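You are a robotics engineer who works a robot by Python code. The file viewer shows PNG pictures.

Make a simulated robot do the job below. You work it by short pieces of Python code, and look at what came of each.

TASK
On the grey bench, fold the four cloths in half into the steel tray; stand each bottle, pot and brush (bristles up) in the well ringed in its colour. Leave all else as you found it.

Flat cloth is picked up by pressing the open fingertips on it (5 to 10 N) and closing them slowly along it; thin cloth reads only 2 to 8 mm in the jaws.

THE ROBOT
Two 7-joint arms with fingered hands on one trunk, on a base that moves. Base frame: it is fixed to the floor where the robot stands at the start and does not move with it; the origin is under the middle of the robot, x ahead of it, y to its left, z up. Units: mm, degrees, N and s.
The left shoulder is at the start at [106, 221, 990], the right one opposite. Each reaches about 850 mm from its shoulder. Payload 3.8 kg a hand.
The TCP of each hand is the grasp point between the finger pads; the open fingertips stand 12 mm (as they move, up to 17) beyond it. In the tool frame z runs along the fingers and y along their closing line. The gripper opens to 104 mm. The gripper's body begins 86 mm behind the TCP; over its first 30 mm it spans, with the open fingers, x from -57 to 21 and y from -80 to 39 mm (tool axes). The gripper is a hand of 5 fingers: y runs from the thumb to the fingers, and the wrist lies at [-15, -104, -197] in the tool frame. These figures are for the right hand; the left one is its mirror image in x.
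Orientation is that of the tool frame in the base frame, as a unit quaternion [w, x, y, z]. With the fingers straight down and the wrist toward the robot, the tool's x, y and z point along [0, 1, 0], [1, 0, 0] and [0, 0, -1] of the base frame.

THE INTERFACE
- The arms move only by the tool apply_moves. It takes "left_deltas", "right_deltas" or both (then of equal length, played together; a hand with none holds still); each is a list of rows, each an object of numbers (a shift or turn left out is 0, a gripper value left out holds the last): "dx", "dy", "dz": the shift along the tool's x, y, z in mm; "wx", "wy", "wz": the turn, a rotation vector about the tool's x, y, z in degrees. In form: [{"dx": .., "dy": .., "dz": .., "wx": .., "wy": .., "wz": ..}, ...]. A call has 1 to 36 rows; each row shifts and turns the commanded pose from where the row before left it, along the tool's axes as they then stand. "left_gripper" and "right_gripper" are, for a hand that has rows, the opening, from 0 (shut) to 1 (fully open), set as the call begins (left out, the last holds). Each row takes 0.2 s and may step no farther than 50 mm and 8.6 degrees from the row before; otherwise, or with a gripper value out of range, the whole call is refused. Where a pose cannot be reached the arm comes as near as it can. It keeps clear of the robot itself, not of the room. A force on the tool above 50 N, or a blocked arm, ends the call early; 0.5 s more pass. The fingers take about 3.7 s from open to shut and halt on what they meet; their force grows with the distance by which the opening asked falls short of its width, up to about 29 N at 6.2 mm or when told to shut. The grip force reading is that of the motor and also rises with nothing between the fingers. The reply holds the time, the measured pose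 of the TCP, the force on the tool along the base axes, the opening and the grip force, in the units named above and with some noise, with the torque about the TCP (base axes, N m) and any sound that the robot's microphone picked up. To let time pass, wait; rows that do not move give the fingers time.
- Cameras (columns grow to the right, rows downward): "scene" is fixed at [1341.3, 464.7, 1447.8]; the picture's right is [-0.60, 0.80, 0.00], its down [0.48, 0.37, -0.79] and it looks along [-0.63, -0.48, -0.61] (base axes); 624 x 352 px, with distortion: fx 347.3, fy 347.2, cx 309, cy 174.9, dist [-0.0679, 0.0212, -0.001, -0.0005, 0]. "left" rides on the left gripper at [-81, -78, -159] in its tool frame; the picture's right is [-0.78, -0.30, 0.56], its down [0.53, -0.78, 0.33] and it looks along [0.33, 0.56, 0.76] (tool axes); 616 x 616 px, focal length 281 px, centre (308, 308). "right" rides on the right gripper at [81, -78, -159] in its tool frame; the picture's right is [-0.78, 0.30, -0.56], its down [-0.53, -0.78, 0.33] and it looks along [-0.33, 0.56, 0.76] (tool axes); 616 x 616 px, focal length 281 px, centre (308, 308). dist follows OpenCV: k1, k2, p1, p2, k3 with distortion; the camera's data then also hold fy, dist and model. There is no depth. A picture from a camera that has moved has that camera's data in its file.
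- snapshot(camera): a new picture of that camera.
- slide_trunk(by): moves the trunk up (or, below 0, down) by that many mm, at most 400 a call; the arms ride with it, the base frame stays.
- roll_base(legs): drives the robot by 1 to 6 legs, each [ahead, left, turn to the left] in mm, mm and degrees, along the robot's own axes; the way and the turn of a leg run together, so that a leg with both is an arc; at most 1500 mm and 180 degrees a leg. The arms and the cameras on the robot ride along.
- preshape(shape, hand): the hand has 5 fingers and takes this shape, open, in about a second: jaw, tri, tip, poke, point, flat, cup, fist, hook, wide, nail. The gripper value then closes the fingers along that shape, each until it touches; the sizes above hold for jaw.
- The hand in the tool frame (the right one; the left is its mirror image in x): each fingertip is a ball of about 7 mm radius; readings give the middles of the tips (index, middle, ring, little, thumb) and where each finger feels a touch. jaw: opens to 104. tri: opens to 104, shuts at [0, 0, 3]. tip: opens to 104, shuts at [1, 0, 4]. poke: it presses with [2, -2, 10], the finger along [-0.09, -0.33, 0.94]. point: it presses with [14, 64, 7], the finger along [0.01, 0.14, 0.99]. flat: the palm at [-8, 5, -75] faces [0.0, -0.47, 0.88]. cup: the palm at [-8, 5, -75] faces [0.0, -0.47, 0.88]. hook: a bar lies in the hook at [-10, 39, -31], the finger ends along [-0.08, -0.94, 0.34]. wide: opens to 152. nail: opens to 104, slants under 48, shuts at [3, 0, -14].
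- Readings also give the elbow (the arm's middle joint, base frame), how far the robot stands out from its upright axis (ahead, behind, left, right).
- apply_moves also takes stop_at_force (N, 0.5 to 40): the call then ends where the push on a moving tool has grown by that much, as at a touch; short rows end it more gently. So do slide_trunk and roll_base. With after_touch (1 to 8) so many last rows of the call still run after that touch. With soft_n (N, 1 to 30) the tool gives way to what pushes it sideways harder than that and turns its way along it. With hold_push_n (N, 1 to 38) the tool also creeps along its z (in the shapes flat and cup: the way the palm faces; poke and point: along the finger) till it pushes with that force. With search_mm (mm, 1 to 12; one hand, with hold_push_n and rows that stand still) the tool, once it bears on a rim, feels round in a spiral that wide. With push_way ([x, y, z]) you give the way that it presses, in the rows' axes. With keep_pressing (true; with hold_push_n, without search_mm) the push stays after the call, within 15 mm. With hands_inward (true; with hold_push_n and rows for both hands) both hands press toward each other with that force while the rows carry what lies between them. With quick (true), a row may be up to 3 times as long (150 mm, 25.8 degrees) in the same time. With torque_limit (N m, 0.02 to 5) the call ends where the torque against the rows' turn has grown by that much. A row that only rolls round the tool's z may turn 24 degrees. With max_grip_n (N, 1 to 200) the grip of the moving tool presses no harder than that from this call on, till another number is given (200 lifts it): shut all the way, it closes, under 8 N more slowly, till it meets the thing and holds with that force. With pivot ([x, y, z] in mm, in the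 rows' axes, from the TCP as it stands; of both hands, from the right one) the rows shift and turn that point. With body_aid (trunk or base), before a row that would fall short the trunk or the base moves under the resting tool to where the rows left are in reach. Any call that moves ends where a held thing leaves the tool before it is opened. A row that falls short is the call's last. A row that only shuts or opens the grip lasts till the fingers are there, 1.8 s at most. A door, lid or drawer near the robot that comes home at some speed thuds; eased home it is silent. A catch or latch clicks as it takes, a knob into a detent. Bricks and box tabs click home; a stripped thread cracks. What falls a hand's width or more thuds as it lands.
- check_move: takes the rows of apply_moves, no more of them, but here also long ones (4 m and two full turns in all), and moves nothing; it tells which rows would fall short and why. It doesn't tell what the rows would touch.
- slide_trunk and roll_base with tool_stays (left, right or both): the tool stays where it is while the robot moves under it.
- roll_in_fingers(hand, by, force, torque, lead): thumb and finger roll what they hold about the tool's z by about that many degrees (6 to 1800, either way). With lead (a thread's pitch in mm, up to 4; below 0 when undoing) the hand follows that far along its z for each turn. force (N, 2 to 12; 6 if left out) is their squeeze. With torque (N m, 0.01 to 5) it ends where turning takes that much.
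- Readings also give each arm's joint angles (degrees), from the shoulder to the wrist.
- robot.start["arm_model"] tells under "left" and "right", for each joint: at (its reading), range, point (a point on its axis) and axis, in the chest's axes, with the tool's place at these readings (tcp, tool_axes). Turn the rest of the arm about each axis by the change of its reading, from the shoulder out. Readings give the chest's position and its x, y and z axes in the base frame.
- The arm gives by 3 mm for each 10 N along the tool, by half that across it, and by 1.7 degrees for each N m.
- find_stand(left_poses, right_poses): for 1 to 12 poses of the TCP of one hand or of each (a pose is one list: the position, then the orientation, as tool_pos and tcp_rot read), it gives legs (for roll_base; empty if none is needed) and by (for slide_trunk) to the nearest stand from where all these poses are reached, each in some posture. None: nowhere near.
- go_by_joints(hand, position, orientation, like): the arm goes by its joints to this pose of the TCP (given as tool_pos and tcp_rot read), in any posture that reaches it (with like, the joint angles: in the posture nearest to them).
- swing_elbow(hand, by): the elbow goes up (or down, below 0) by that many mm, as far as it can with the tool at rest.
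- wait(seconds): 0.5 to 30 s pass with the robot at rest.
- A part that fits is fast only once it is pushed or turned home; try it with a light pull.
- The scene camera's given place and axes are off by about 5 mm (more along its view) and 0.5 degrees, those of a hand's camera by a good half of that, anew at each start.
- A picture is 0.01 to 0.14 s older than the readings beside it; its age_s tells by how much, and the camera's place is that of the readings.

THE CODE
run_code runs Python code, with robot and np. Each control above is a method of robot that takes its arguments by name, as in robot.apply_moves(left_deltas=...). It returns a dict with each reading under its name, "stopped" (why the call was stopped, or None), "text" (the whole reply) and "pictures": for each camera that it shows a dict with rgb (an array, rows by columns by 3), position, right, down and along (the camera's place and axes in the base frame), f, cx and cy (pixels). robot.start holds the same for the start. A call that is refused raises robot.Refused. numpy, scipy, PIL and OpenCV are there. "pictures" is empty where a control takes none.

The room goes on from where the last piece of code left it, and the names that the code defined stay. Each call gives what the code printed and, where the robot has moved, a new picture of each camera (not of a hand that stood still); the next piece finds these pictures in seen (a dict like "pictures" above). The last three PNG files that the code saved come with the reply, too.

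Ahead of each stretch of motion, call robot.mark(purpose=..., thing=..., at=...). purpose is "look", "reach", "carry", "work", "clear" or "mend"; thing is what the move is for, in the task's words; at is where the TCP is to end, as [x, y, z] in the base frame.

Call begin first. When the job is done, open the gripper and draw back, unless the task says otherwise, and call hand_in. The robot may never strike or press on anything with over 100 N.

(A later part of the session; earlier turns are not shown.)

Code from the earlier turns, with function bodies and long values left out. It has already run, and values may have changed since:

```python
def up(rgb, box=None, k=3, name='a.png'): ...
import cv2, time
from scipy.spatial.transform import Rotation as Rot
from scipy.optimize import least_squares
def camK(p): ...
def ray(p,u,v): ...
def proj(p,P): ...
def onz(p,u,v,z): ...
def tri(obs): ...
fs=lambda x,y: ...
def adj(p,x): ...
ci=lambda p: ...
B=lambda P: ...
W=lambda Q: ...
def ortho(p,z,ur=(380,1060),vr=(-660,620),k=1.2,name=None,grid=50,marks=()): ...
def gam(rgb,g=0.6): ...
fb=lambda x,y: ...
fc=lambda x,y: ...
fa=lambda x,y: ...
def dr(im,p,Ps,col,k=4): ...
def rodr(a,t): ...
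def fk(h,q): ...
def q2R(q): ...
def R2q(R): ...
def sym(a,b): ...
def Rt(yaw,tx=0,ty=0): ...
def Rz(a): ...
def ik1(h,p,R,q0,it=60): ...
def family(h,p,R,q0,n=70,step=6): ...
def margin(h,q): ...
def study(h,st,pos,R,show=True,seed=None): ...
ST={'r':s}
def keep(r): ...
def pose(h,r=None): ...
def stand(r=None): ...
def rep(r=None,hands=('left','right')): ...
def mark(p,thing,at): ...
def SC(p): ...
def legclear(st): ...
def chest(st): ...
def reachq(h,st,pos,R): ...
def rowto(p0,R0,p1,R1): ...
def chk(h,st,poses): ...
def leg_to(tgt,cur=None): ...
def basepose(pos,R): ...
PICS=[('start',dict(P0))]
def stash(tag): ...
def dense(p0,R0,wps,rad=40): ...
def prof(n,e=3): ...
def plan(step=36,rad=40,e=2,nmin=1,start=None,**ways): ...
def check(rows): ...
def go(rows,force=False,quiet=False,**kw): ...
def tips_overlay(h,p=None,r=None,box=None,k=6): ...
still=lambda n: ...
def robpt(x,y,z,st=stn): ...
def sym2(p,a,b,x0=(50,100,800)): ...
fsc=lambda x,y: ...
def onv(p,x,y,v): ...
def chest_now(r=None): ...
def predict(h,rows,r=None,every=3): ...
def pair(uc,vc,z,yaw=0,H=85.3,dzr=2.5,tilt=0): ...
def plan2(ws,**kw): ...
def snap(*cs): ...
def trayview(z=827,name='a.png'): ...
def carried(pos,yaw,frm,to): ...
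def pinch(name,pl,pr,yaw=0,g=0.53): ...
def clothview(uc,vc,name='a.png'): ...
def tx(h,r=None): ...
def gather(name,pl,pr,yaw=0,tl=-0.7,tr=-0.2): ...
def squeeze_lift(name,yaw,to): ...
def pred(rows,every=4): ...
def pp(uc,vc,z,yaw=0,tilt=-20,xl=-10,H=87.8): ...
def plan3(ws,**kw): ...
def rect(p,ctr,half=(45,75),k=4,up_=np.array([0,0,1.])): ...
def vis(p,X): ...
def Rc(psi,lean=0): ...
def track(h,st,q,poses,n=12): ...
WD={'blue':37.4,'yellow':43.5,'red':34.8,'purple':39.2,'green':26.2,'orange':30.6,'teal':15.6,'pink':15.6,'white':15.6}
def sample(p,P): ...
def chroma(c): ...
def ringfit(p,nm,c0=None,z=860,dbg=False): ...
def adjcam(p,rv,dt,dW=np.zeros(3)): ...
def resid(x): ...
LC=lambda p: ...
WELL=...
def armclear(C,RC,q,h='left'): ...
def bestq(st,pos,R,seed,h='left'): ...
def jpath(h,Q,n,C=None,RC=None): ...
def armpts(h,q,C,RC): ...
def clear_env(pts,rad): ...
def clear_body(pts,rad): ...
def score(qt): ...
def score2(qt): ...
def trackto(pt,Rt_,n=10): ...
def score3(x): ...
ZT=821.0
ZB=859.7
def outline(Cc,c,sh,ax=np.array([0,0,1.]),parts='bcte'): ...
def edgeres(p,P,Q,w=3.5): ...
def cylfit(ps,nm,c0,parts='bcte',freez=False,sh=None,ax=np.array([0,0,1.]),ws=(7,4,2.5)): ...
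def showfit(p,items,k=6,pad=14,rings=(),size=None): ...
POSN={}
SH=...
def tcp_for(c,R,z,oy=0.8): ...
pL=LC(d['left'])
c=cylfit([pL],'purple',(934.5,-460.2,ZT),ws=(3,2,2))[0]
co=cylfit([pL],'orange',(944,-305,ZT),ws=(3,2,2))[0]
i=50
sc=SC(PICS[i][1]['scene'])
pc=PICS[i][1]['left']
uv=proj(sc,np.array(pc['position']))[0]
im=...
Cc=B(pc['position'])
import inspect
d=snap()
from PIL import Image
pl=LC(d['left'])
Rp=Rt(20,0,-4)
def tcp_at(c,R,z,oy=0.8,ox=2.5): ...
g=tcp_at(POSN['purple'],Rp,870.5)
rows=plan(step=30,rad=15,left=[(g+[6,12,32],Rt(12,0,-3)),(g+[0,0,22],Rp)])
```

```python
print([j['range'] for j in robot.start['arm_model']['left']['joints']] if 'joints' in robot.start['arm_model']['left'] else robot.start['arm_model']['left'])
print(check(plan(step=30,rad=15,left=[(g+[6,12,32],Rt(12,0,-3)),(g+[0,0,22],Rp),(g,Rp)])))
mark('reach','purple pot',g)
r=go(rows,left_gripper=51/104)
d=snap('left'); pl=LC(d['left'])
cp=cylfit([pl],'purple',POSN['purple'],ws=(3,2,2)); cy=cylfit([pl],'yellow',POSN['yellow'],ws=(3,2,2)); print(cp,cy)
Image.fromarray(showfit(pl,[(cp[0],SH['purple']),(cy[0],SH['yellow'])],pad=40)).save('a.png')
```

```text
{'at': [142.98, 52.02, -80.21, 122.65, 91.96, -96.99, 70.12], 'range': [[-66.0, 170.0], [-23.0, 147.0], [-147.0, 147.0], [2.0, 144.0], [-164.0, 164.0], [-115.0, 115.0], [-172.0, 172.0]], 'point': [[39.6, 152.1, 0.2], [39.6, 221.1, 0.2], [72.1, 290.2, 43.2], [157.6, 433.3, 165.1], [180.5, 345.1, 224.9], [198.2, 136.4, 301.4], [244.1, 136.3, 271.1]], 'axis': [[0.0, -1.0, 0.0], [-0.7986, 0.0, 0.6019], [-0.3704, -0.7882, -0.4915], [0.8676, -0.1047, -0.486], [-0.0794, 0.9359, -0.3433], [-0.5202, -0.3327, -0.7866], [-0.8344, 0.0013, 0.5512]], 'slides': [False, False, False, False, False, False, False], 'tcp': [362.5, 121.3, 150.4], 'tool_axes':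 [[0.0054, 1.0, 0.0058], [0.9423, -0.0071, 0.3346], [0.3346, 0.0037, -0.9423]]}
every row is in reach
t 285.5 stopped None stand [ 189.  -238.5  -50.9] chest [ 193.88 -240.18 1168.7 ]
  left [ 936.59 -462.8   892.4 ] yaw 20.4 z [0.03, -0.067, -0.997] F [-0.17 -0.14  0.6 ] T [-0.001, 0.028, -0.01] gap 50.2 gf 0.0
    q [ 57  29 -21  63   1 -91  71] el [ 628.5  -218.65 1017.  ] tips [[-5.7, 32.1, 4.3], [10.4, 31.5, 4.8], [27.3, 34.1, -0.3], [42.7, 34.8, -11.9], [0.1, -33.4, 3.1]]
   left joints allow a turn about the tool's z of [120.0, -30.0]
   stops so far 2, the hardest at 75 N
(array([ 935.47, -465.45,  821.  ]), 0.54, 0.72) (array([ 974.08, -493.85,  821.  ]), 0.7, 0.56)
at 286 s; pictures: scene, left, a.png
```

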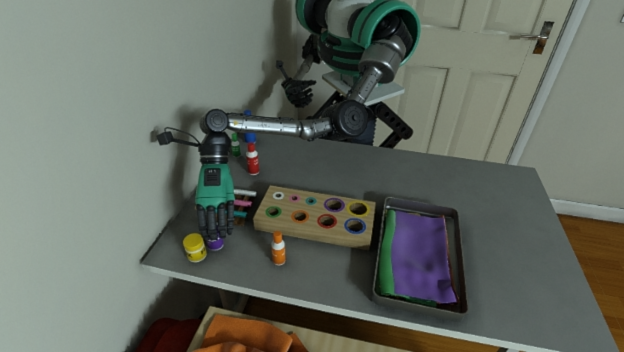

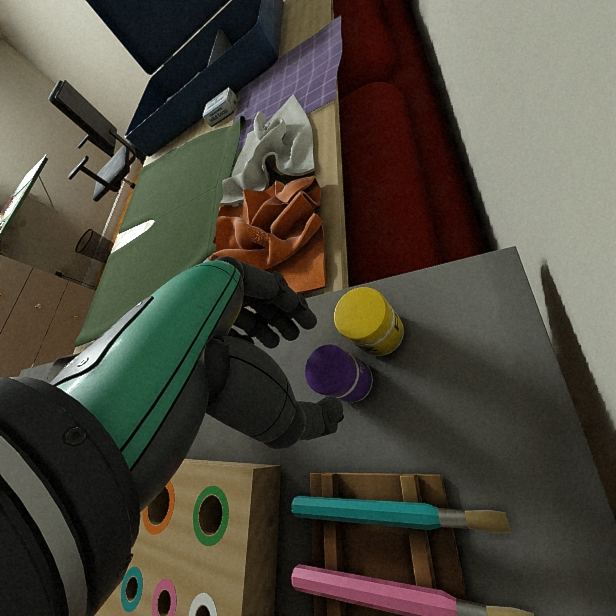

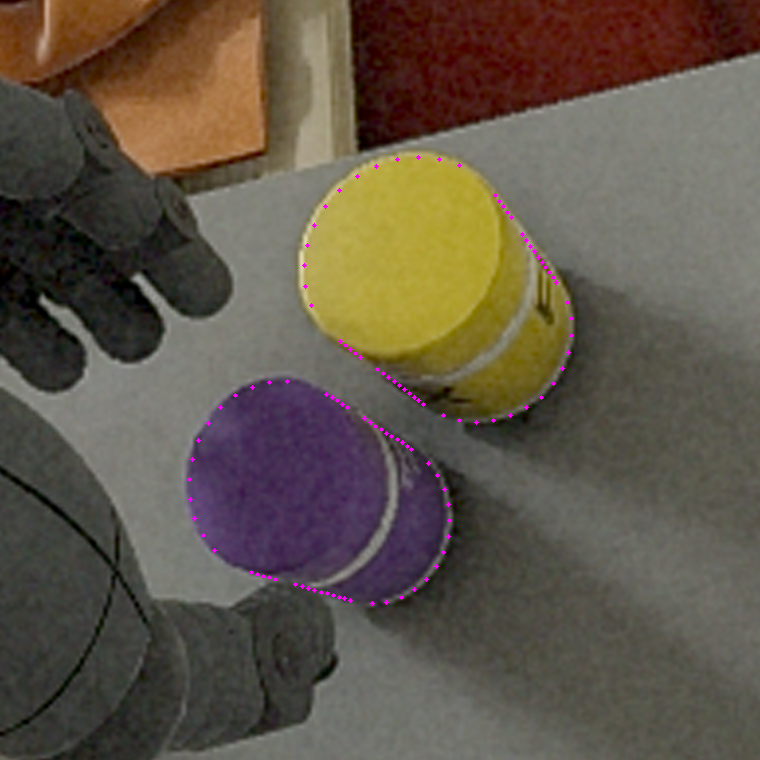

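```python
pA=LC(PICS[-2][1]['left']); pB=pl
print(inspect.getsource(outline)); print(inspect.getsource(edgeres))
for nm,c0 in (('purple',cp[0]),('yellow',cy[0])):
    for ps,lab in (([pA],'A'),([pB],'B'),([pA,pB],'AB')):
        print(nm,lab,cylfit(ps,nm,POSN[nm] if lab=='A' else (c0+POSN[nm])/2,ws=(4,3,2,2)),cylfit(ps,nm,POSN[nm] if lab=='A' else (c0+POSN[nm])/2,freez=True,ws=(4,3,2,2)))
Image.fromarray(np.hstack([showfit(pA,[(POSN['purple'],SH['purple']),(POSN['yellow'],SH['yellow'])],pad=20),showfit(pA,[(cp[0],SH['purple']),(cy[0],SH['yellow'])],pad=20)])).save('a.png')
```

```text
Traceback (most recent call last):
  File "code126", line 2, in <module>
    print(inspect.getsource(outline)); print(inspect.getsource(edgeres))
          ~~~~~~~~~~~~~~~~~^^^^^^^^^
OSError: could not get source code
at 286 s; pictures: none, as the robot has not moved
```

```python
for nm,c0 in (('purple',cp[0]),('yellow',cy[0])):
    for ps,lab in (([pA],'A'),([pB],'B'),([pA,pB],'AB')):
        print(nm,lab,cylfit(ps,nm,POSN[nm] if lab=='A' else (c0+POSN[nm])/2,ws=(4,3,2,2)),cylfit(ps,nm,POSN[nm] if lab=='A' else (c0+POSN[nm])/2,freez=True,ws=(4,3,2,2)))
Image.fromarray(np.hstack([showfit(pA,[(POSN['purple'],SH['purple']),(POSN['yellow'],SH['yellow'])],pad=20),showfit(pA,[(cp[0],SH['purple']),(cy[0],SH['yellow'])],pad=20)])).save('a.png')
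for nm in ('green','orange','white'):
    print(nm,ringfit(pA,nm),ringfit(pB,nm))
```

```text
purple A (array([ 936.98, -459.08,  821.  ]), 0.55, 0.68) (array([ 936.59, -458.95,  822.05]), 0.57, 0.68)
purple B (array([ 935.42, -465.52,  821.  ]), 0.55, 0.7) (array([ 934.91, -466.84,  824.14]), 0.3, 0.81)
purple AB (array([ 937.13, -460.24,  821.  ]), 0.77, 0.52) (array([ 937.94, -461.39,  815.22]), 0.79, 0.5)
yellow A (array([ 973.61, -492.  ,  821.  ]), 0.75, 0.52) (array([ 969.81, -489.82,  826.41]), 0.24, 0.67)
yellow B (array([ 974.2 , -493.93,  821.  ]), 0.71, 0.54) (array([ 972.48, -494.99,  826.18]), 0.37, 0.77)
yellow AB (array([ 973.83, -493.54,  821.  ]), 0.74, 0.55) (array([ 974.04, -493.71,  820.56]), 0.66, 0.64)
green (array([ 832.36, -351.8 ]), np.float64(19.54187129796664), 0.6527777777777778, 0.06844837525498958) (array([ 834.42, -353.46]), np.float64(19.445022485161505), 1.0, 0.12677948563205074)
orange None None
white None None
at 286 s; pictures: a.png
```

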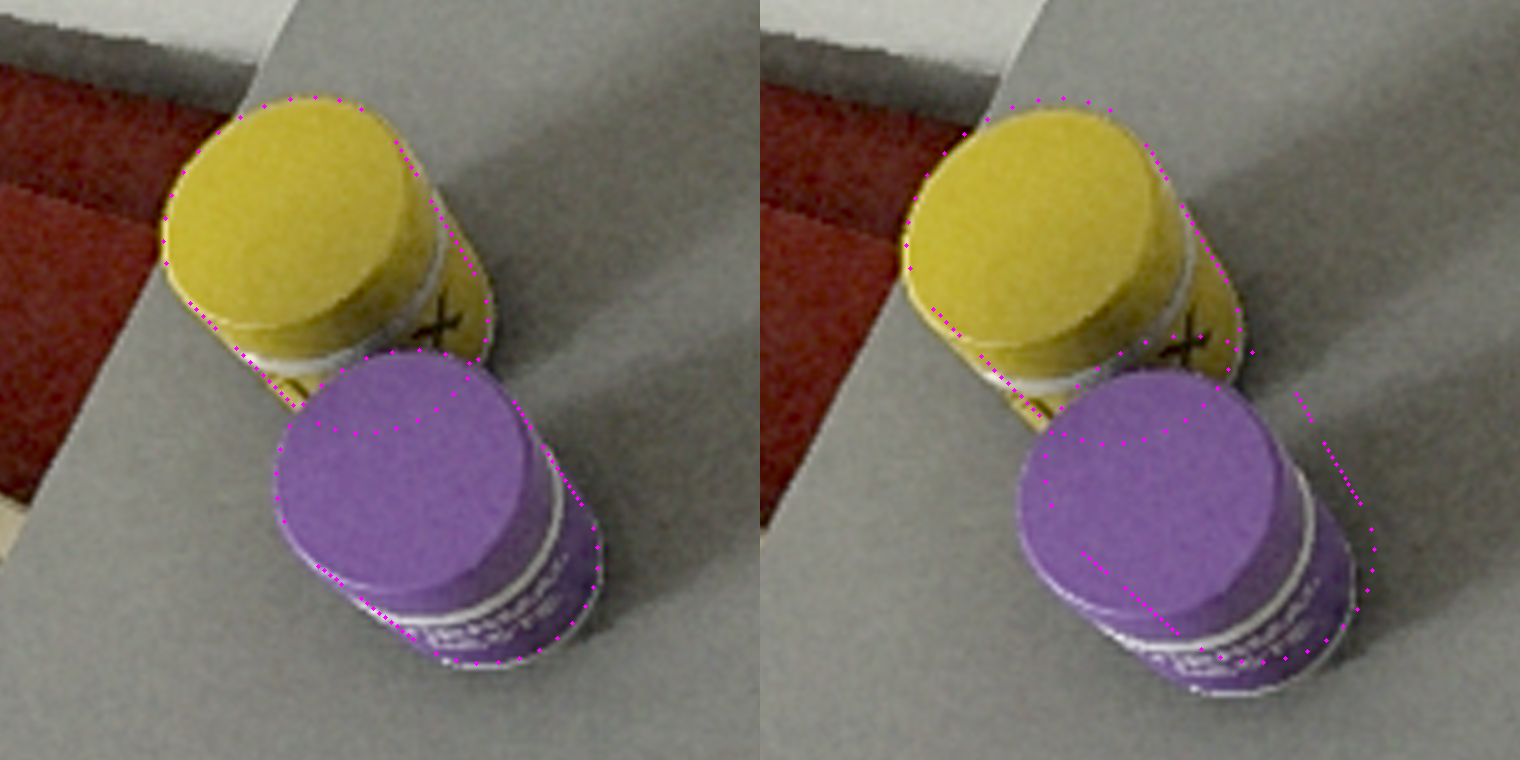

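```python
import time
p0=LC(r['pictures']['left']) if 'left' in r.get('pictures',{}) else None
d2=snap('left'); p2=LC(d2['left']); time.sleep(1.5); d3=snap('left','scene'); p3=LC(d3['left'])
for p in (p0,pB,p2,p3):
    if p is None: continue
    print(cylfit([p],'purple',cp[0],ws=(3,2,2)),cylfit([p],'yellow',cy[0],ws=(3,2,2)))
print(robot.snapshot(camera='left')['text'][:300])
```

```text
(array([ 935.42, -465.5 ,  821.  ]), 0.55, 0.68) (array([ 974.2 , -493.92,  821.  ]), 0.75, 0.56)
(array([ 935.5 , -465.44,  821.  ]), 0.51, 0.67) (array([ 973.89, -493.55,  821.  ]), 0.72, 0.51)
(array([ 935.5 , -465.43,  821.  ]), 0.54, 0.68) (array([ 974.17, -493.89,  821.  ]), 0.76, 0.53)
taken
at 286 s; pictures: none, as the robot has not moved
```

```python
def szfit(ps,c0,sh,free=(0,2,4),parts='bcte',ws=(3,2,2),ax=np.array([0,0,1.])):
    c=np.array(c0,float); sh=np.array(sh,float)
    for w in ws:
        E=[edgeres(p,*outline(B(p['position']),c,tuple(sh),ax,parts)[:2],w) for p in ps]
        def rs(x):
            cc=c+[x[0],x[1],0]; s2=sh.copy(); s2[list(free)]+=x[2:]; out=[]
            for p,(e,n,ok) in zip(ps,E):
                P,_,_=outline(B(p['position']),cc,tuple(s2),ax,parts); out+=list((((proj(p,W(P))-e)*n).sum(1))[ok])
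            return np.r_[out,x[2:]*0.05]
        f=least_squares(rs,np.zeros(2+len(free)),loss='cauchy',f_scale=0.6); c=c+[f.x[0],f.x[1],0]; sh[list(free)]+=f.x[2:]
    return c,tuple(np.round(sh,1)),round(float(np.median(abs(f.fun))),2),round(float((abs(f.fun)<0.8).mean()),2)
fp=szfit([pB,p2,p3],cp[0],SH['purple']); fy=szfit([pB,p2,p3],cy[0],SH['yellow']); print(fp,fy,sep='\n')
print(szfit([pA],POSN['purple'],SH['purple']),szfit([pA],POSN['yellow'],SH['yellow']),sep='\n')
Image.fromarray(showfit(p3,[(fp[0],fp[1]),(fy[0],fy[1])],pad=15)).save('a.png')
P_,R_=pose('left'); T=np.array(ST['r']['left_fingertips'])
g=tcp_at(fp[0],Rp,870.5); Tw=g+T@Rp.T; print(g,Tw, 'to yellow',np.hypot(*(Tw[:,:2]-fy[0][:2]).T)-7-fy[1][0],'to purple',np.hypot(*(Tw[:,:2]-fp[0][:2]).T)-7-fp[1][2])
```

```text
(array([ 935.46, -465.82,  821.  ]), (np.float64(18.1), np.float64(35.0), np.float64(18.0), np.float64(39.0), np.float64(54.7)), 0.28, 0.78)
(array([ 974.77, -493.39,  821.  ]), (np.float64(21.1), np.float64(35.0), np.float64(20.3), np.float64(39.0), np.float64(54.9)), 0.23, 0.85)
(array([ 937.82, -459.95,  821.  ]), (np.float64(18.9), np.float64(35.0), np.float64(17.4), np.float64(39.0), np.float64(52.7)), 0.48, 0.83)
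(array([ 973.35, -491.98,  821.  ]), (np.float64(21.3), np.float64(35.0), np.float64(20.6), np.float64(39.0), np.float64(53.7)), 0.31, 0.9)
[ 935.48 -468.21  870.5 ] [[ 967.69 -462.85  866.61]
 [ 961.64 -448.    864.99]
 [ 958.2  -430.93  868.89]
 [ 953.33 -415.5   879.39]
 [ 904.13 -479.74  867.4 ]] to yellow [ 3.24 19.15 36.51 52.69 43.84] to purple [ 7.37  6.67 16.64 28.4   9.28]
at 286 s; pictures: a.png
```

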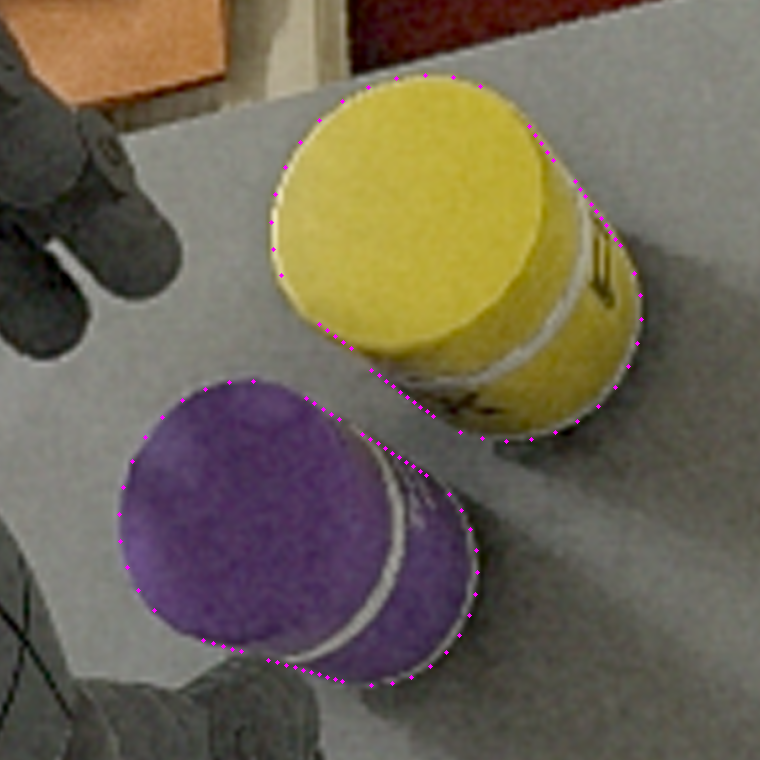

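```python
POSN['purple']=fp[0].copy(); POSN['yellow']=np.array([974.3,-493.,821.])
SH['purple']=(18.3,35,18.0,39,53.8); SH['yellow']=(21.0,35,20.4,39,54)
Rp=Rt(27,0,-5); g=tcp_at(POSN['purple'],Rp,871.3,oy=0.3)
Tw=g+T@Rp.T; print(g,'to yellow',np.hypot(*(Tw[:,:2]-fy[0][:2]).T)-7-20.4,'cam',g+Rp@[-81,-78,-159])
rows=plan(step=12,rad=6,left=[(g+[0,0,15],Rp),(g,Rp)])
mark('reach','purple pot',g)
r=go(rows,stop_at_force=4)
if not r['stopped']:
    r=keep(robot.apply_moves(left_deltas=still(4),left_gripper=30/104,max_grip_n=14)); rep(hands=['left'])
    d=snap('left'); pl=LC(d['left']); f_=cylfit([pl],'purple',POSN['purple'],ws=(3,2,2)); print(f_)
    P_,R_=pose('left'); print('in tool',R_.T@(f_[0]-P_))
    Image.fromarray(showfit(pl,[(f_[0],SH['purple'])],pad=40)).save('a.png')
```

```text
[ 936.18 -467.9   871.3 ] to yellow [ 8.01 23.51 40.98 57.25 41.62] cam [ 897.03 -562.86 1036.75]
t 287.4 stopped None stand [ 189.  -238.6  -50.9] chest [ 193.88 -240.18 1168.7 ]
  left [ 936.19 -468.1   871.5 ] yaw 27.0 z [0.039, -0.075, -0.996] F [ 0.05 -0.13  0.2 ] T [0.002, 0.036, -0.01] gap 50.2 gf 0.1
    q [ 58  26 -22  58  -2 -91  78] el [ 622.73 -233.93 1018.1 ] tips [[-5.7, 32.1, 4.3], [10.4, 31.5, 4.8], [27.3, 34.1, -0.3], [42.7, 34.8, -11.9], [0.1, -33.4, 3.1]]
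   left joints allow a turn about the tool's z of [120.0, -20.0]
   stops so far 2, the hardest at 75 N
t 290.3 stopped None stand [ 189.  -238.6  -50.9] chest [ 193.7 -240.1 1168.7]
  left [ 936.36 -467.96  871.  ] yaw 27.0 z [0.039, -0.075, -0.996] F [0.44 0.24 1.4 ] T [0.019, 0.023, -0.002] gap 29.9 gf 1.4
    q [ 58  26 -22  57  -2 -91  78] el [ 622.73 -233.93 1018.1 ] tips [[-6.4, 20.5, 3.6], [10.7, 22.9, 4.3], [27.7, 16.2, -0.4], [42.9, 17.6, -12.6], [-0.9, -25.4, 3.5]]
   left_mean force [0.21, 0.04, 0.66]
   left_touch [[-4.3, 15.3, 4.1], [10.3, 15.5, 4.9], None, None, [0.6, -19.0, 3.4]]
   right_mean force [1.3, 1.91, 0.13]
   left joints allow a turn about the tool's z of [120.0, -20.0]
   stops so far 2, the hardest at 75 N
(array([ 934.33, -466.2 ,  821.  ]), 0.73, 0.55)
in tool [ 6.72 -1.02 49.61]
at 290 s; pictures: scene, left, a.png
```

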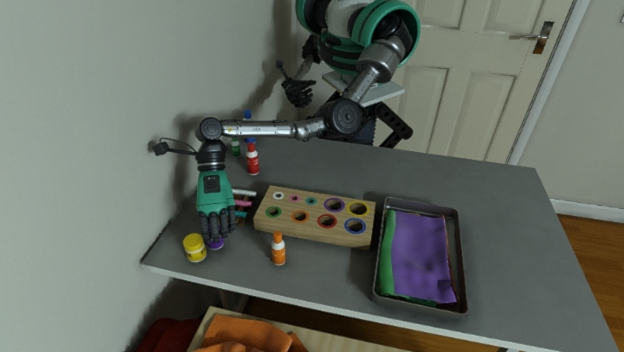

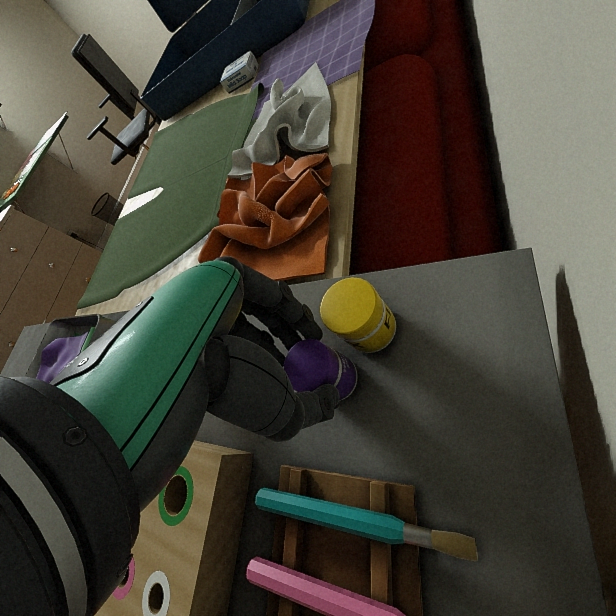

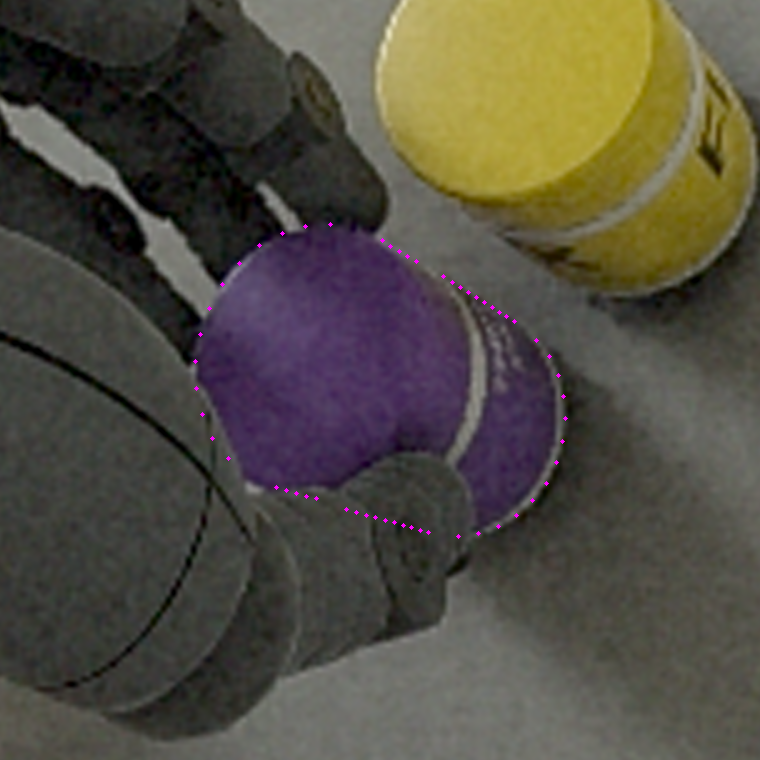

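```python
r=keep(robot.apply_moves(left_deltas=still(2),left_gripper=24/104,max_grip_n=12)); rep(hands=['left'])
d=snap('left'); pl=LC(d['left']); f_=cylfit([pl],'purple',f_[0],ws=(3,2,2)); print(f_)
P_,R_=pose('left'); HB=R_.T@(f_[0]-P_); HA=R_.T@np.array([0,0,1.]); print('in tool',HB,HA)
for yaw in (-20,-35,-50):
    Rw=Rt(yaw,0,-5); tgt=np.r_[np.array(WELL['purple'])+[1.2,0],ZB+6]-Rw@HB
    wps=[(P_+[0,0,35],R_),(P_+[-35,45,75],Rt(12,0,-5)),(tgt+[10,-25,30],Rt(yaw+4,0,-5)),(tgt,Rw)]
    rows=plan(step=36,rad=30,left=wps); print(yaw,tgt,len(rows['left_deltas']),check(rows)); o=pred(rows,every=5)
```

```text
t 291.1 stopped None stand [ 189.  -238.6  -50.9] chest [ 193.79 -240.14 1168.7 ]
  left [ 936.1  -468.06  870.6 ] yaw 27.0 z [0.039, -0.075, -0.996] F [0.31 0.19 1.1 ] T [0.016, 0.037, -0.011] gap 27.8 gf 12.6
    q [ 58  26 -22  57  -2 -91  78] el [ 622.73 -233.93 1018.1 ] tips [[-6.4, 20.5, 3.6], [10.7, 22.9, 4.3], [28.1, 14.8, -0.4], [43.4, 16.2, -11.7], [-1.7, -23.0, 3.1]]
   left_mean force [0.24, 0.23, 1.22]
   left_touch [[-3.6, 16.3, 4.4], [10.0, 16.6, 4.3], None, None, [-0.3, -18.3, 3.1]]
   right_mean force [1.32, 1.91, 0.14]
   left joints allow a turn about the tool's z of [120.0, -20.0]
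   stops so far 2, the hardest at 75 N
(array([ 934.11, -465.85,  821.  ]), 0.54, 0.6)
in tool [ 7.07 -0.78 49.18] [-0.08  0.   -1.  ]
-20 [ 773.09 -212.95  915.31] 13 every row is in reach
left 0 [ 936.1  -468.06  881.8 ] [ 59  26 -21  58  -2 -92  77] el [ 625. -235. 1021.] wr [ 829. -487. 1077.]
left 5 [ 869.82 -374.    945.52] [  33   45   -5  103   18 -100   60] el [622. -95. 988.] wr [ 763. -350. 1141.]
left 10 [ 782.08 -234.3   938.65] [-15  40  42 133  39 -92  34] el [512.  41. 960.] wr [ 691. -174. 1134.]
left 12 [ 773.09 -212.95  915.31] [-21  34  46 134  40 -87  26] el [477.  51. 951.] wr [ 686. -147. 1110.]
-35 [ 772.36 -212.8   915.31] 13 every row is in reach
left 0 [ 936.1  -468.06  881.82] [ 59  26 -21  58  -2 -92  77] el [ 625. -235. 1021.] wr [ 829. -487. 1077.]
left 5 [ 869.57 -373.88  945.52] [ 31  46  -4 104  20 -98  56] el [622. -88. 989.] wr [ 765. -343. 1141.]
left 10 [ 781.37 -234.18  938.67] [-16  40  46 129  50 -87  18] el [509.  46. 963.] wr [ 709. -152. 1134.]
left 12 [ 772.36 -212.8   915.31] [-21  35  49 130  52 -84  10] el [478.  53. 954.] wr [ 705. -127. 1110.]
-50 [ 771.69 -212.47  915.31] 15 every row is in reach
left 0 [ 936.1  -468.06  881.89] [ 59  26 -21  58  -2 -92  77] el [ 625. -235. 1021.] wr [ 829. -487. 1077.]
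left 5 [ 876.62 -385.02  945.54] [ 34  44  -6 101  19 -97  56] el [ 625. -100.  991.] wr [ 772. -353. 1141.]
left 10 [ 806.92 -276.68  945.37] [ -7  47  35 122  50 -86  20] el [553.  26. 978.] wr [ 738. -192. 1141.]
left 14 [ 771.69 -212.47  915.31] [-19  36  51 124  63 -85  -7] el [488.  50. 956.] wr [ 729. -112. 1110.]
at 291 s; pictures: scene
```

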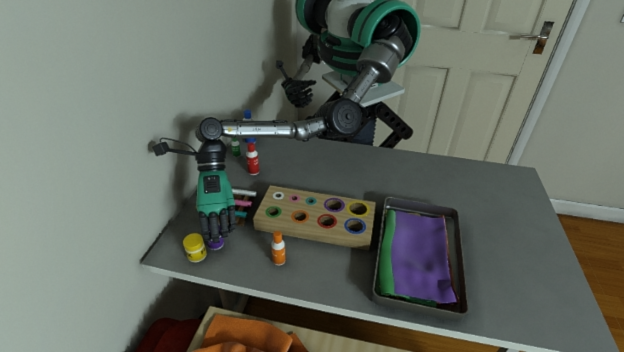

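```python
Rw=Rt(-35,0,-5); tgt=np.r_[np.array(WELL['purple'])+[1.2,0],ZB+5]-Rw@HB
wps=[(P_+[-2,3,32],R_),(P_+[-35,45,66],Rt(12,0,-5)),(tgt+[10,-22,20],Rt(-31,0,-5)),(tgt,Rw)]
rows=plan(step=32,rad=30,e=3,left=wps)
mark('carry','purple pot',tgt-[0,0,35])
r=go(rows)
def heldfit(ps,c0,sh,ax0=np.array([0,0,1.]),parts='bcte',ws=(3,2,2),tilt=True,zw=1.0,tw=0.15):
    """bottom centre and axis of a held thing; the z of the bottom is tied to its expected value"""
    c=np.array(c0,float); ax=np.array(ax0,float); z0=c[2]
    for w in ws:
        E=[edgeres(p,*outline(B(p['position']),c,tuple(sh),ax,parts)[:2],w) for p in ps]
        def un(x):
            a=ax+np.r_[np.radians(x[3:5]),0]*(1 if tilt else 0); return c+x[:3],a/np.linalg.norm(a)
        def rs(x):
            cc,a=un(x); out=[]
            for p,(e,n,ok) in zip(ps,E):
                P,_,_=outline(B(p['position']),cc,tuple(sh),a,parts); out+=list((((proj(p,W(P))-e)*n).sum(1))[ok])
            return np.r_[out,np.repeat((cc[2]-z0)*zw*0.5,12),np.repeat(np.degrees((a-ax0)[:2])*tw,4),x[3:5]*0.01]
        f=least_squares(rs,np.zeros(5),loss='cauchy',f_scale=0.6); c,ax=un(f.x)
    return c,ax,round(float(np.median(abs(f.fun))),2),round(float((abs(f.fun)<0.8).mean()),2)
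d=snap('left','right'); pl=LC(d['left']); P_,R_=pose('left')
for nm in WELL: print(nm,WELL[nm],ringfit(pl,nm))
h_=heldfit([pl],P_+R_@HB,SH['purple'],R_@HA); print('expected',P_+R_@HB,h_)
Image.fromarray(showfit(pl,[(h_[0],SH['purple'],h_[1])],rings=[(np.array(WELL['purple'])+[1.2,0],WD['purple']/2+6.5)],pad=25)).save('a.png')
```

```text
t 294.6 stopped None stand [ 189.  -238.6  -50.9] chest [ 193.83 -240.05 1168.7 ]
  left [ 772.91 -212.51  914.  ] yaw -35.0 z [-0.057, -0.07, -0.996] F [-0.26 -0.32 -0.2 ] T [0.023, 0.086, -0.043] gap 25.8 gf 8.1
    q [-20  35  49 129  52 -84  10] el [478.83  53.3  954.  ] tips [[-5.8, 19.3, 4.3], [10.4, 21.0, 3.5], [28.1, 14.8, -0.4], [42.8, 15.5, -12.7], [-0.4, -22.6, 2.3]]
   left_touch [[-3.5, 15.1, 3.9], [9.2, 17.3, 5.1], None, None, [1.1, -17.6, 3.2]]
   left joints allow a turn about the tool's z of [150.0, -60.0]
   stops so far 2, the hardest at 75 N
white (771.8, -356.7) (array([ 770.95, -359.38]), np.float64(14.363348798321907), 1.0, 0.15684392776278838)
pink (771.8, -313.5) (array([ 770.94, -316.12]), np.float64(14.324534947900721), 1.0, 0.1338628099940777)
teal (771.8, -270.2) (array([ 770.97, -272.9 ]), np.float64(13.945908643567), 1.0, 0.08176210163343371)
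purple (772.1, -210.1) (array([ 771.14, -212.96]), np.float64(25.979743899567932), 0.6111111111111112, 0.17328325354911908)
yellow (772.3, -150.0) None
green (831.8, -351.0) (array([ 830.78, -353.57]), np.float64(19.532122674086178), 1.0, 0.1339965687763607)
orange (832, -283.7) (array([ 830.77, -286.27]), np.float64(21.553922451114538), 1.0, 0.15773666565275116)
red (832.2, -217.5) None
blue (832.4, -150.2) None
expected [ 773.48 -209.72  864.39] (array([ 772.44, -209.72,  864.27]), array([0.03, 0.02, 1.  ]), 0.18, 0.74)
at 295 s; pictures: scene, left, a.png
```

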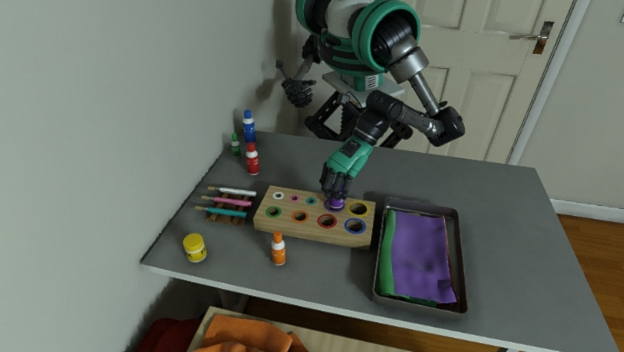

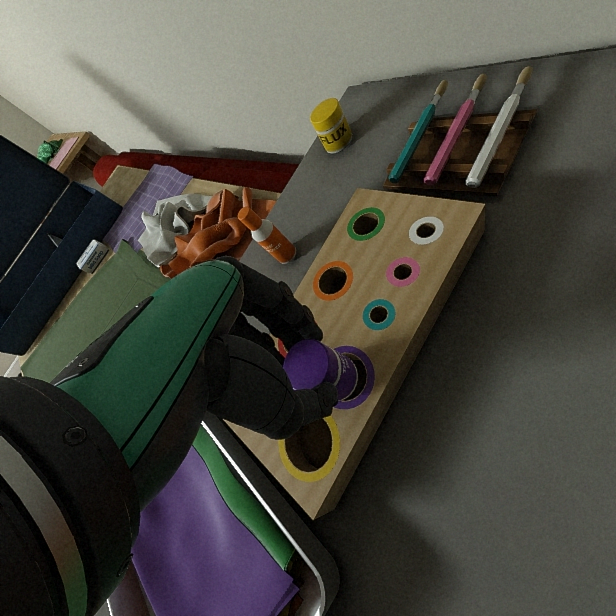

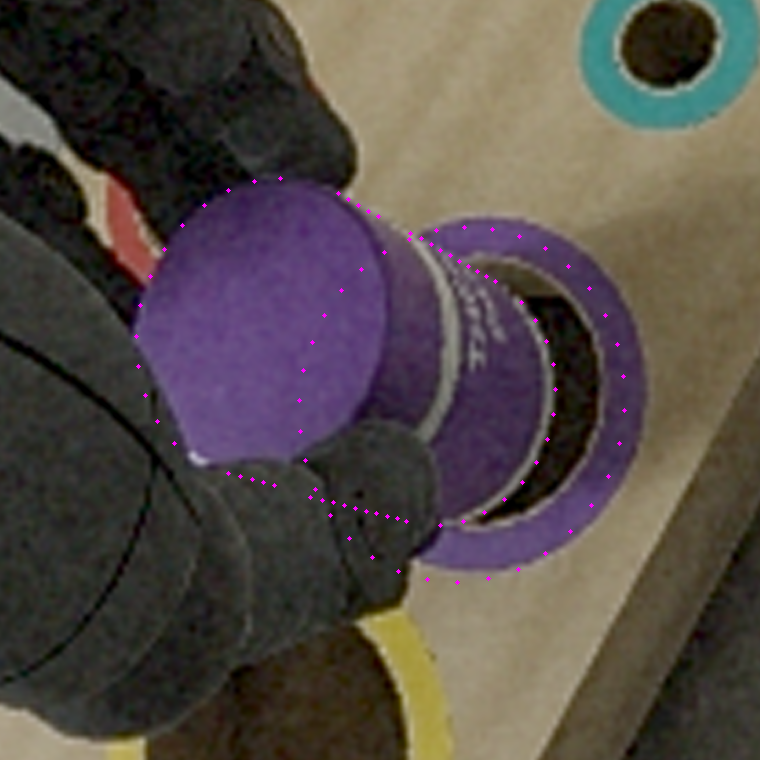

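```python
def insert_rows(hb,ha,well,zend=828.0,frac=0.7,step=7,h='left'):
    """rows that bring the held thing's bottom hb (axis ha) over the well, upright, and down into it"""
    P0,R0=pose(h); rv=np.cross(ha,[0,0,1.]); dR=Rot.from_rotvec(rv*frac).as_matrix(); R1=dR@R0; off=dR@(P0-hb)
    z1=max(min(hb[2],ZB+3.0),ZB+2.0); a=np.r_[well,z1]+off; b=np.r_[well,zend]+off
    n0=max(1,int(np.ceil(np.linalg.norm(a-P0)/5))); ps=[(P0,R0)]+[(P0+(a-P0)*t,Rot.from_rotvec(rv*frac*t).as_matrix()@R0) for t in np.linspace(0,1,n0+1)[1:]]
    ps.append((a-[0,0,1.0],R1)); a=a-[0,0,1.0]
    n=int(np.ceil((a[2]-b[2])/step)); ps+=[(a+(b-a)*t,R1) for t in np.linspace(0,1,n+1)[1:]]
    return {h+'_deltas':[rowto(*x,*y) for x,y in zip(ps[:-1],ps[1:])]}
rows=insert_rows(h_[0],h_[1],np.array([771.1,-212.9]),step=5)
print(len(rows['left_deltas']))
r=go(rows,stop_at_force=3.5)
P_,R_=pose('left'); print('bottom z',(P_+R_@HB))
```

```text
9
t 297.1 stopped stopped in row 9 (left hand): the force on the tool changed by as much as was asked; the commanded pose now lies on the row's line, as far along as the tool got stand [ 189.1 -238.6  -50.9] chest [ 193.92 -240.09 1168.6 ]
  left [ 770.53 -216.59  881.7 ] yaw -35.0 z [-0.032, -0.057, -0.998] F [-0.2  -0.68  0.4 ] T [0.036, 0.095, -0.042] gap 27.3 gf 11.3
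    q [-23  32  45 129  47 -79   8] el [461.46  53.43 948.  ] tips [[-5.8, 19.3, 4.3], [12.3, 21.1, 3.9], [28.1, 14.8, -0.4], [42.8, 15.5, -12.7], [-1.3, -22.8, 2.3]]
   left_touch [[-4.1, 14.7, 4.7], [10.4, 15.9, 4.0], None, None, [-0.2, -17.7, 2.9]]
   left joints allow a turn about the tool's z of [200.0, -70.0]
   stops so far 2, the hardest at 75 N
   stopped in row 9 (left hand) the force on the tool changed by as much as was asked; the commanded pose now lies on the row's line, as far along as the tool got
bottom z [ 772.36 -213.15  832.16]
at 297 s; pictures: scene, left
```

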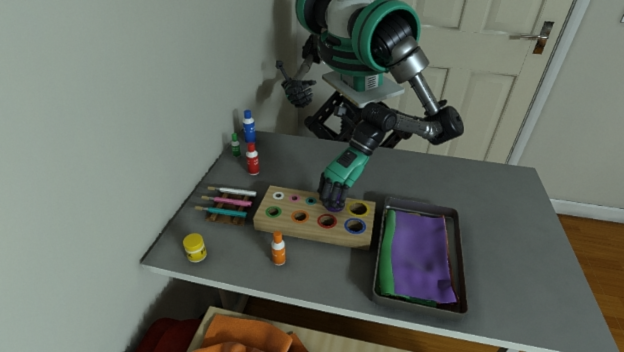

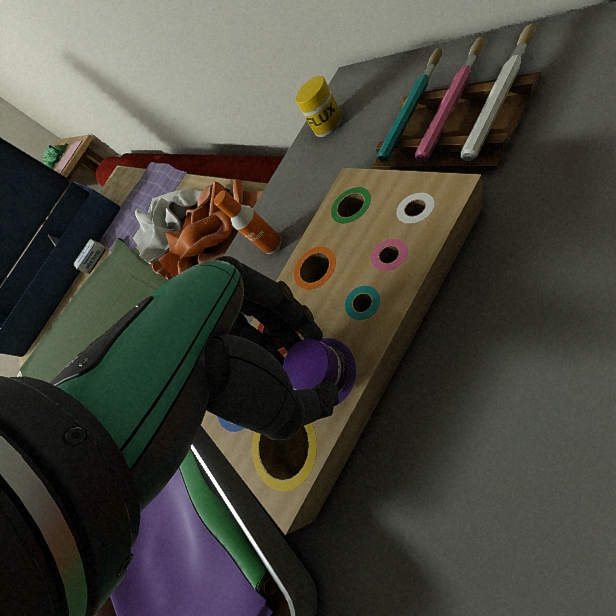

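```python
P_,R_=pose('left')
Ry=Rt(-35); g=tcp_at(POSN['yellow'],Ry,871.0,oy=-0.3)
rows=plan(step=36,rad=30,e=3,left=[(P_+[0,0,30],R_),(P_+[45,-70,54],Ry),(g+[-45,65,62],Ry),(g+[0,0,22],Ry)])
rows['left_deltas']=still(3)+rows['left_deltas']
print(len(rows['left_deltas']),check(rows)); o=pred(rows,every=4)
mark('clear','purple pot',P_+[0,0,30])
r=keep(robot.apply_moves(left_deltas=still(2),left_gripper=56/104)); print(r['left_finger_gap'],r.get('left_touch'))
rows['left_deltas']=rows['left_deltas'][3:]
mark('reach','yellow pot',g)
r=go(rows)
d=snap('left'); pl=LC(d['left']); f_=szfit([pl],POSN['yellow'],SH['yellow'],ws=(5,3,2)); print(f_,cylfit([pl],'yellow',f_[0],ws=(3,2,2)))
Image.fromarray(showfit(pl,[(f_[0],f_[1])],pad=40)).save('a.png')
```

```text
17 every row is in reach
left 0 [ 770.53 -216.59  881.7 ] [-23  32  45 129  47 -79   8] el [462.  54. 948.] wr [ 700. -133. 1077.]
left 4 [ 771.66 -218.35  906.56] [-21  34  47 130  49 -83  10] el [476.  53. 952.] wr [ 701. -135. 1102.]
left 8 [ 841.44 -319.65  935.08] [  5  56  18 113  46 -81  24] el [ 597.    8. 1009.] wr [ 765. -247. 1132.]
left 12 [ 927.57 -430.19  929.61] [ 47  48 -17  80  39 -76  19] el [ 650. -116. 1028.] wr [ 851. -358. 1127.]
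left 16 [ 973.11 -495.22  893.  ] [ 64  34 -24  49  33 -64  11] el [ 651. -207. 1051.] wr [ 896. -423. 1090.]
54.8 None
t 301.9 stopped None stand [ 189.  -238.6  -50.9] chest [ 193.93 -240.32 1168.7 ]
  left [ 972.66 -496.23  893.8 ] yaw -34.9 z [0.0, 0.0, -1.0] F [-0.12 -0.27  0.6 ] T [0.039, 0.044, -0.02] gap 54.8 gf 0.1
    q [ 63  33 -22  50  31 -65  10] el [ 649.19 -209.2  1049.1 ] tips [[-6.3, 34.0, 4.4], [11.3, 34.7, 3.5], [27.8, 36.3, -0.6], [42.5, 37.2, -11.8], [0.2, -36.2, 4.3]]
   left joints allow a turn about the tool's z of [30.0, -50.0]
   stops so far 2, the hardest at 75 N
(array([ 973.42, -492.07,  821.  ]), (np.float64(19.9), np.float64(35.0), np.float64(20.6), np.float64(39.0), np.float64(55.8)), 0.26, 0.76) (array([ 974.96, -491.97,  821.  ]), 0.46, 0.65)
at 302 s; pictures: scene, left, a.png
```

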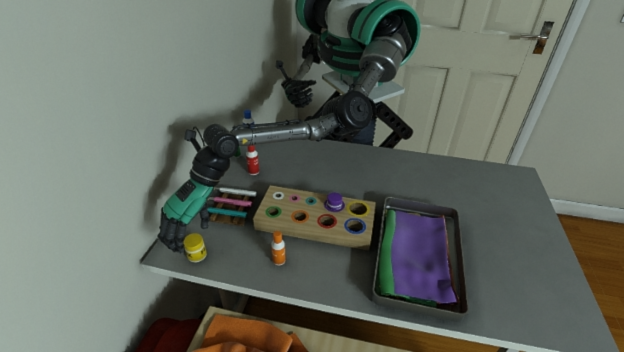

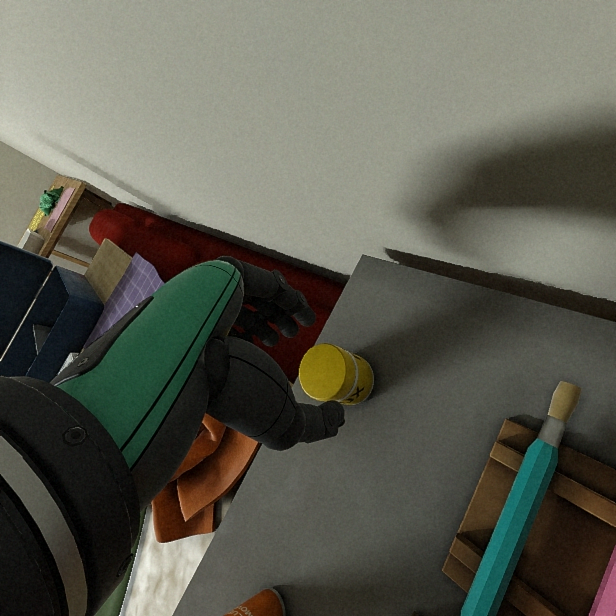

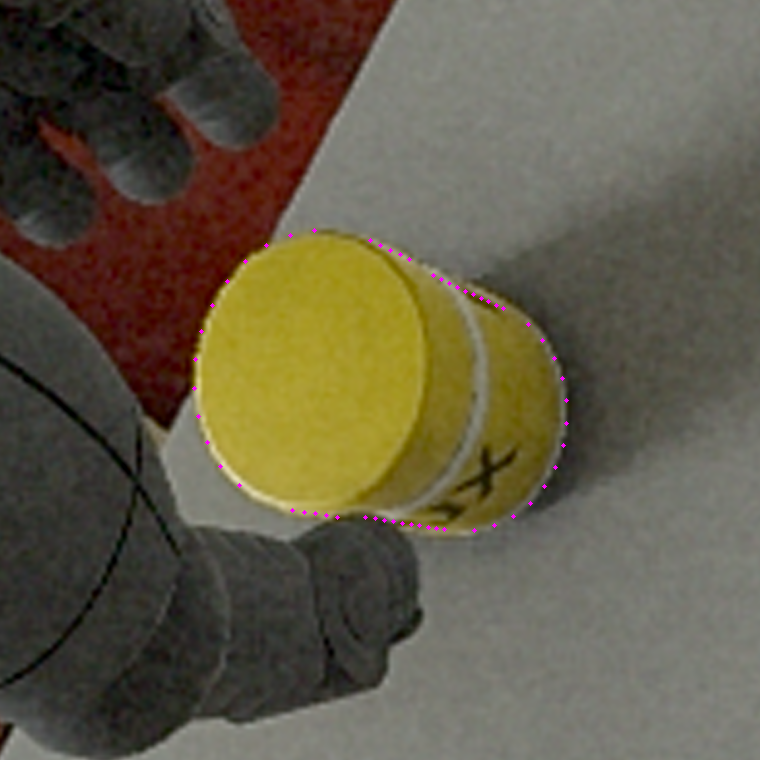

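```python
POSN['yellow']=np.array([974.2,-492.1,821.]); g=tcp_at(POSN['yellow'],Ry,871.3,oy=-0.5)
r=go(plan(step=12,rad=6,left=[(g+[0,0,14],Ry),(g,Ry)]),stop_at_force=4,quiet=True)
if not r['stopped']:
    r=keep(robot.apply_moves(left_deltas=still(3),left_gripper=28/104,max_grip_n=12)); rep(hands=['left'])
    d=snap('left'); pl=LC(d['left']); f_=cylfit([pl],'yellow',POSN['yellow'],ws=(3,2,2)); print(f_)
    P_,R_=pose('left'); HB=R_.T@(f_[0]-P_); HA=R_.T@np.array([0,0,1.]); print('in tool',HB,HA)
    Image.fromarray(showfit(pl,[(f_[0],SH['yellow'])],pad=40)).save('a.png')
    Rw=Rt(-45); tgt=np.r_[np.array(WELL['yellow'])+[-1,-2.7],ZB+5]-Rw@HB
    wps=[(P_+[-2,3,32],R_),(P_+[-45,65,64],R_),(np.array([838,-235,940]),Rt(-42)),(tgt+[10,-6,22],Rw),(tgt,Rw)]
    rows=plan(step=34,rad=30,e=3,left=wps); print(tgt,len(rows['left_deltas']),check(rows)); o=pred(rows,every=2)
```

```text
t 305.2 stopped None stand [ 189.  -238.6  -50.9] chest [ 193.88 -240.18 1168.7 ]
  left [ 973.21 -494.28  871.1 ] yaw -35.1 z [0.002, -0.001, -1.0] F [-0.16 -0.36  0.6 ] T [0.008, 0.039, -0.01] gap 33.9 gf 11.7
    q [ 62  33 -22  48  31 -62  10] el [ 645.01 -208.75 1040.9 ] tips [[-6.0, 24.5, 3.5], [11.4, 26.6, 4.7], [27.7, 19.0, -0.8], [42.7, 22.5, -12.3], [-0.9, -23.5, 3.1]]
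   left_mean force [-0.19, -0.34, 0.68]
   left_touch [[-3.7, 20.2, 4.5], [9.8, 20.9, 4.3], None, None, [1.1, -18.4, 2.7]]
   right_mean force [1.39, 2.15, 0.14]
   left joints allow a turn about the tool's z of [30.0, -50.0]
   stops so far 2, the hardest at 75 N
(array([ 976.11, -492.68,  821.  ]), 0.5, 0.61)
in tool [ 2.96  1.32 50.1 ] [ 0.  0. -1.]
[ 768.28 -153.86  914.8 ] 17 every row is in reach
left 0 [ 972.71 -493.53  879.07] [ 62  33 -22  49  31 -63  10] el [ 647. -208. 1043.] wr [ 895. -421. 1076.]
left 2 [ 962.84 -479.22  909.32] [ 59  37 -20  59  33 -69  12] el [ 651. -186. 1039.] wr [ 886. -407. 1106.]
left 4 [ 929.85 -429.66  931.96] [ 47  46 -14  79  38 -77  17] el [ 648. -122. 1024.] wr [ 853. -357. 1129.]
left 6 [ 901.95 -372.72  936.53] [ 31  56  -4  94  46 -77  18] el [ 636.  -53. 1024.] wr [ 827. -298. 1134.]
left 8 [ 874.92 -314.51  937.99] [  7  62  16 105  54 -75  17] el [ 611.   10. 1033.] wr [ 803. -237. 1135.]
left 10 [ 847.82 -256.35  939.44] [-11  55  37 113  57 -78   9] el [ 569.   44. 1011.] wr [ 779. -176. 1137.]
left 12 [ 812.69 -203.16  938.65] [-20  45  51 121  59 -83   0] el [519.  62. 985.] wr [ 747. -121. 1136.]
left 14 [ 778.54 -161.13  933.77] [-26  36  60 127  63 -86  -7] el [471.  72. 969.] wr [ 715.  -77. 1131.]
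left 16 [ 768.28 -153.86  914.8 ] [-28  31  60 128  62 -84 -10] el [449.  73. 962.] wr [ 705.  -69. 1112.]
at 305 s; pictures: scene, left, a.png
```

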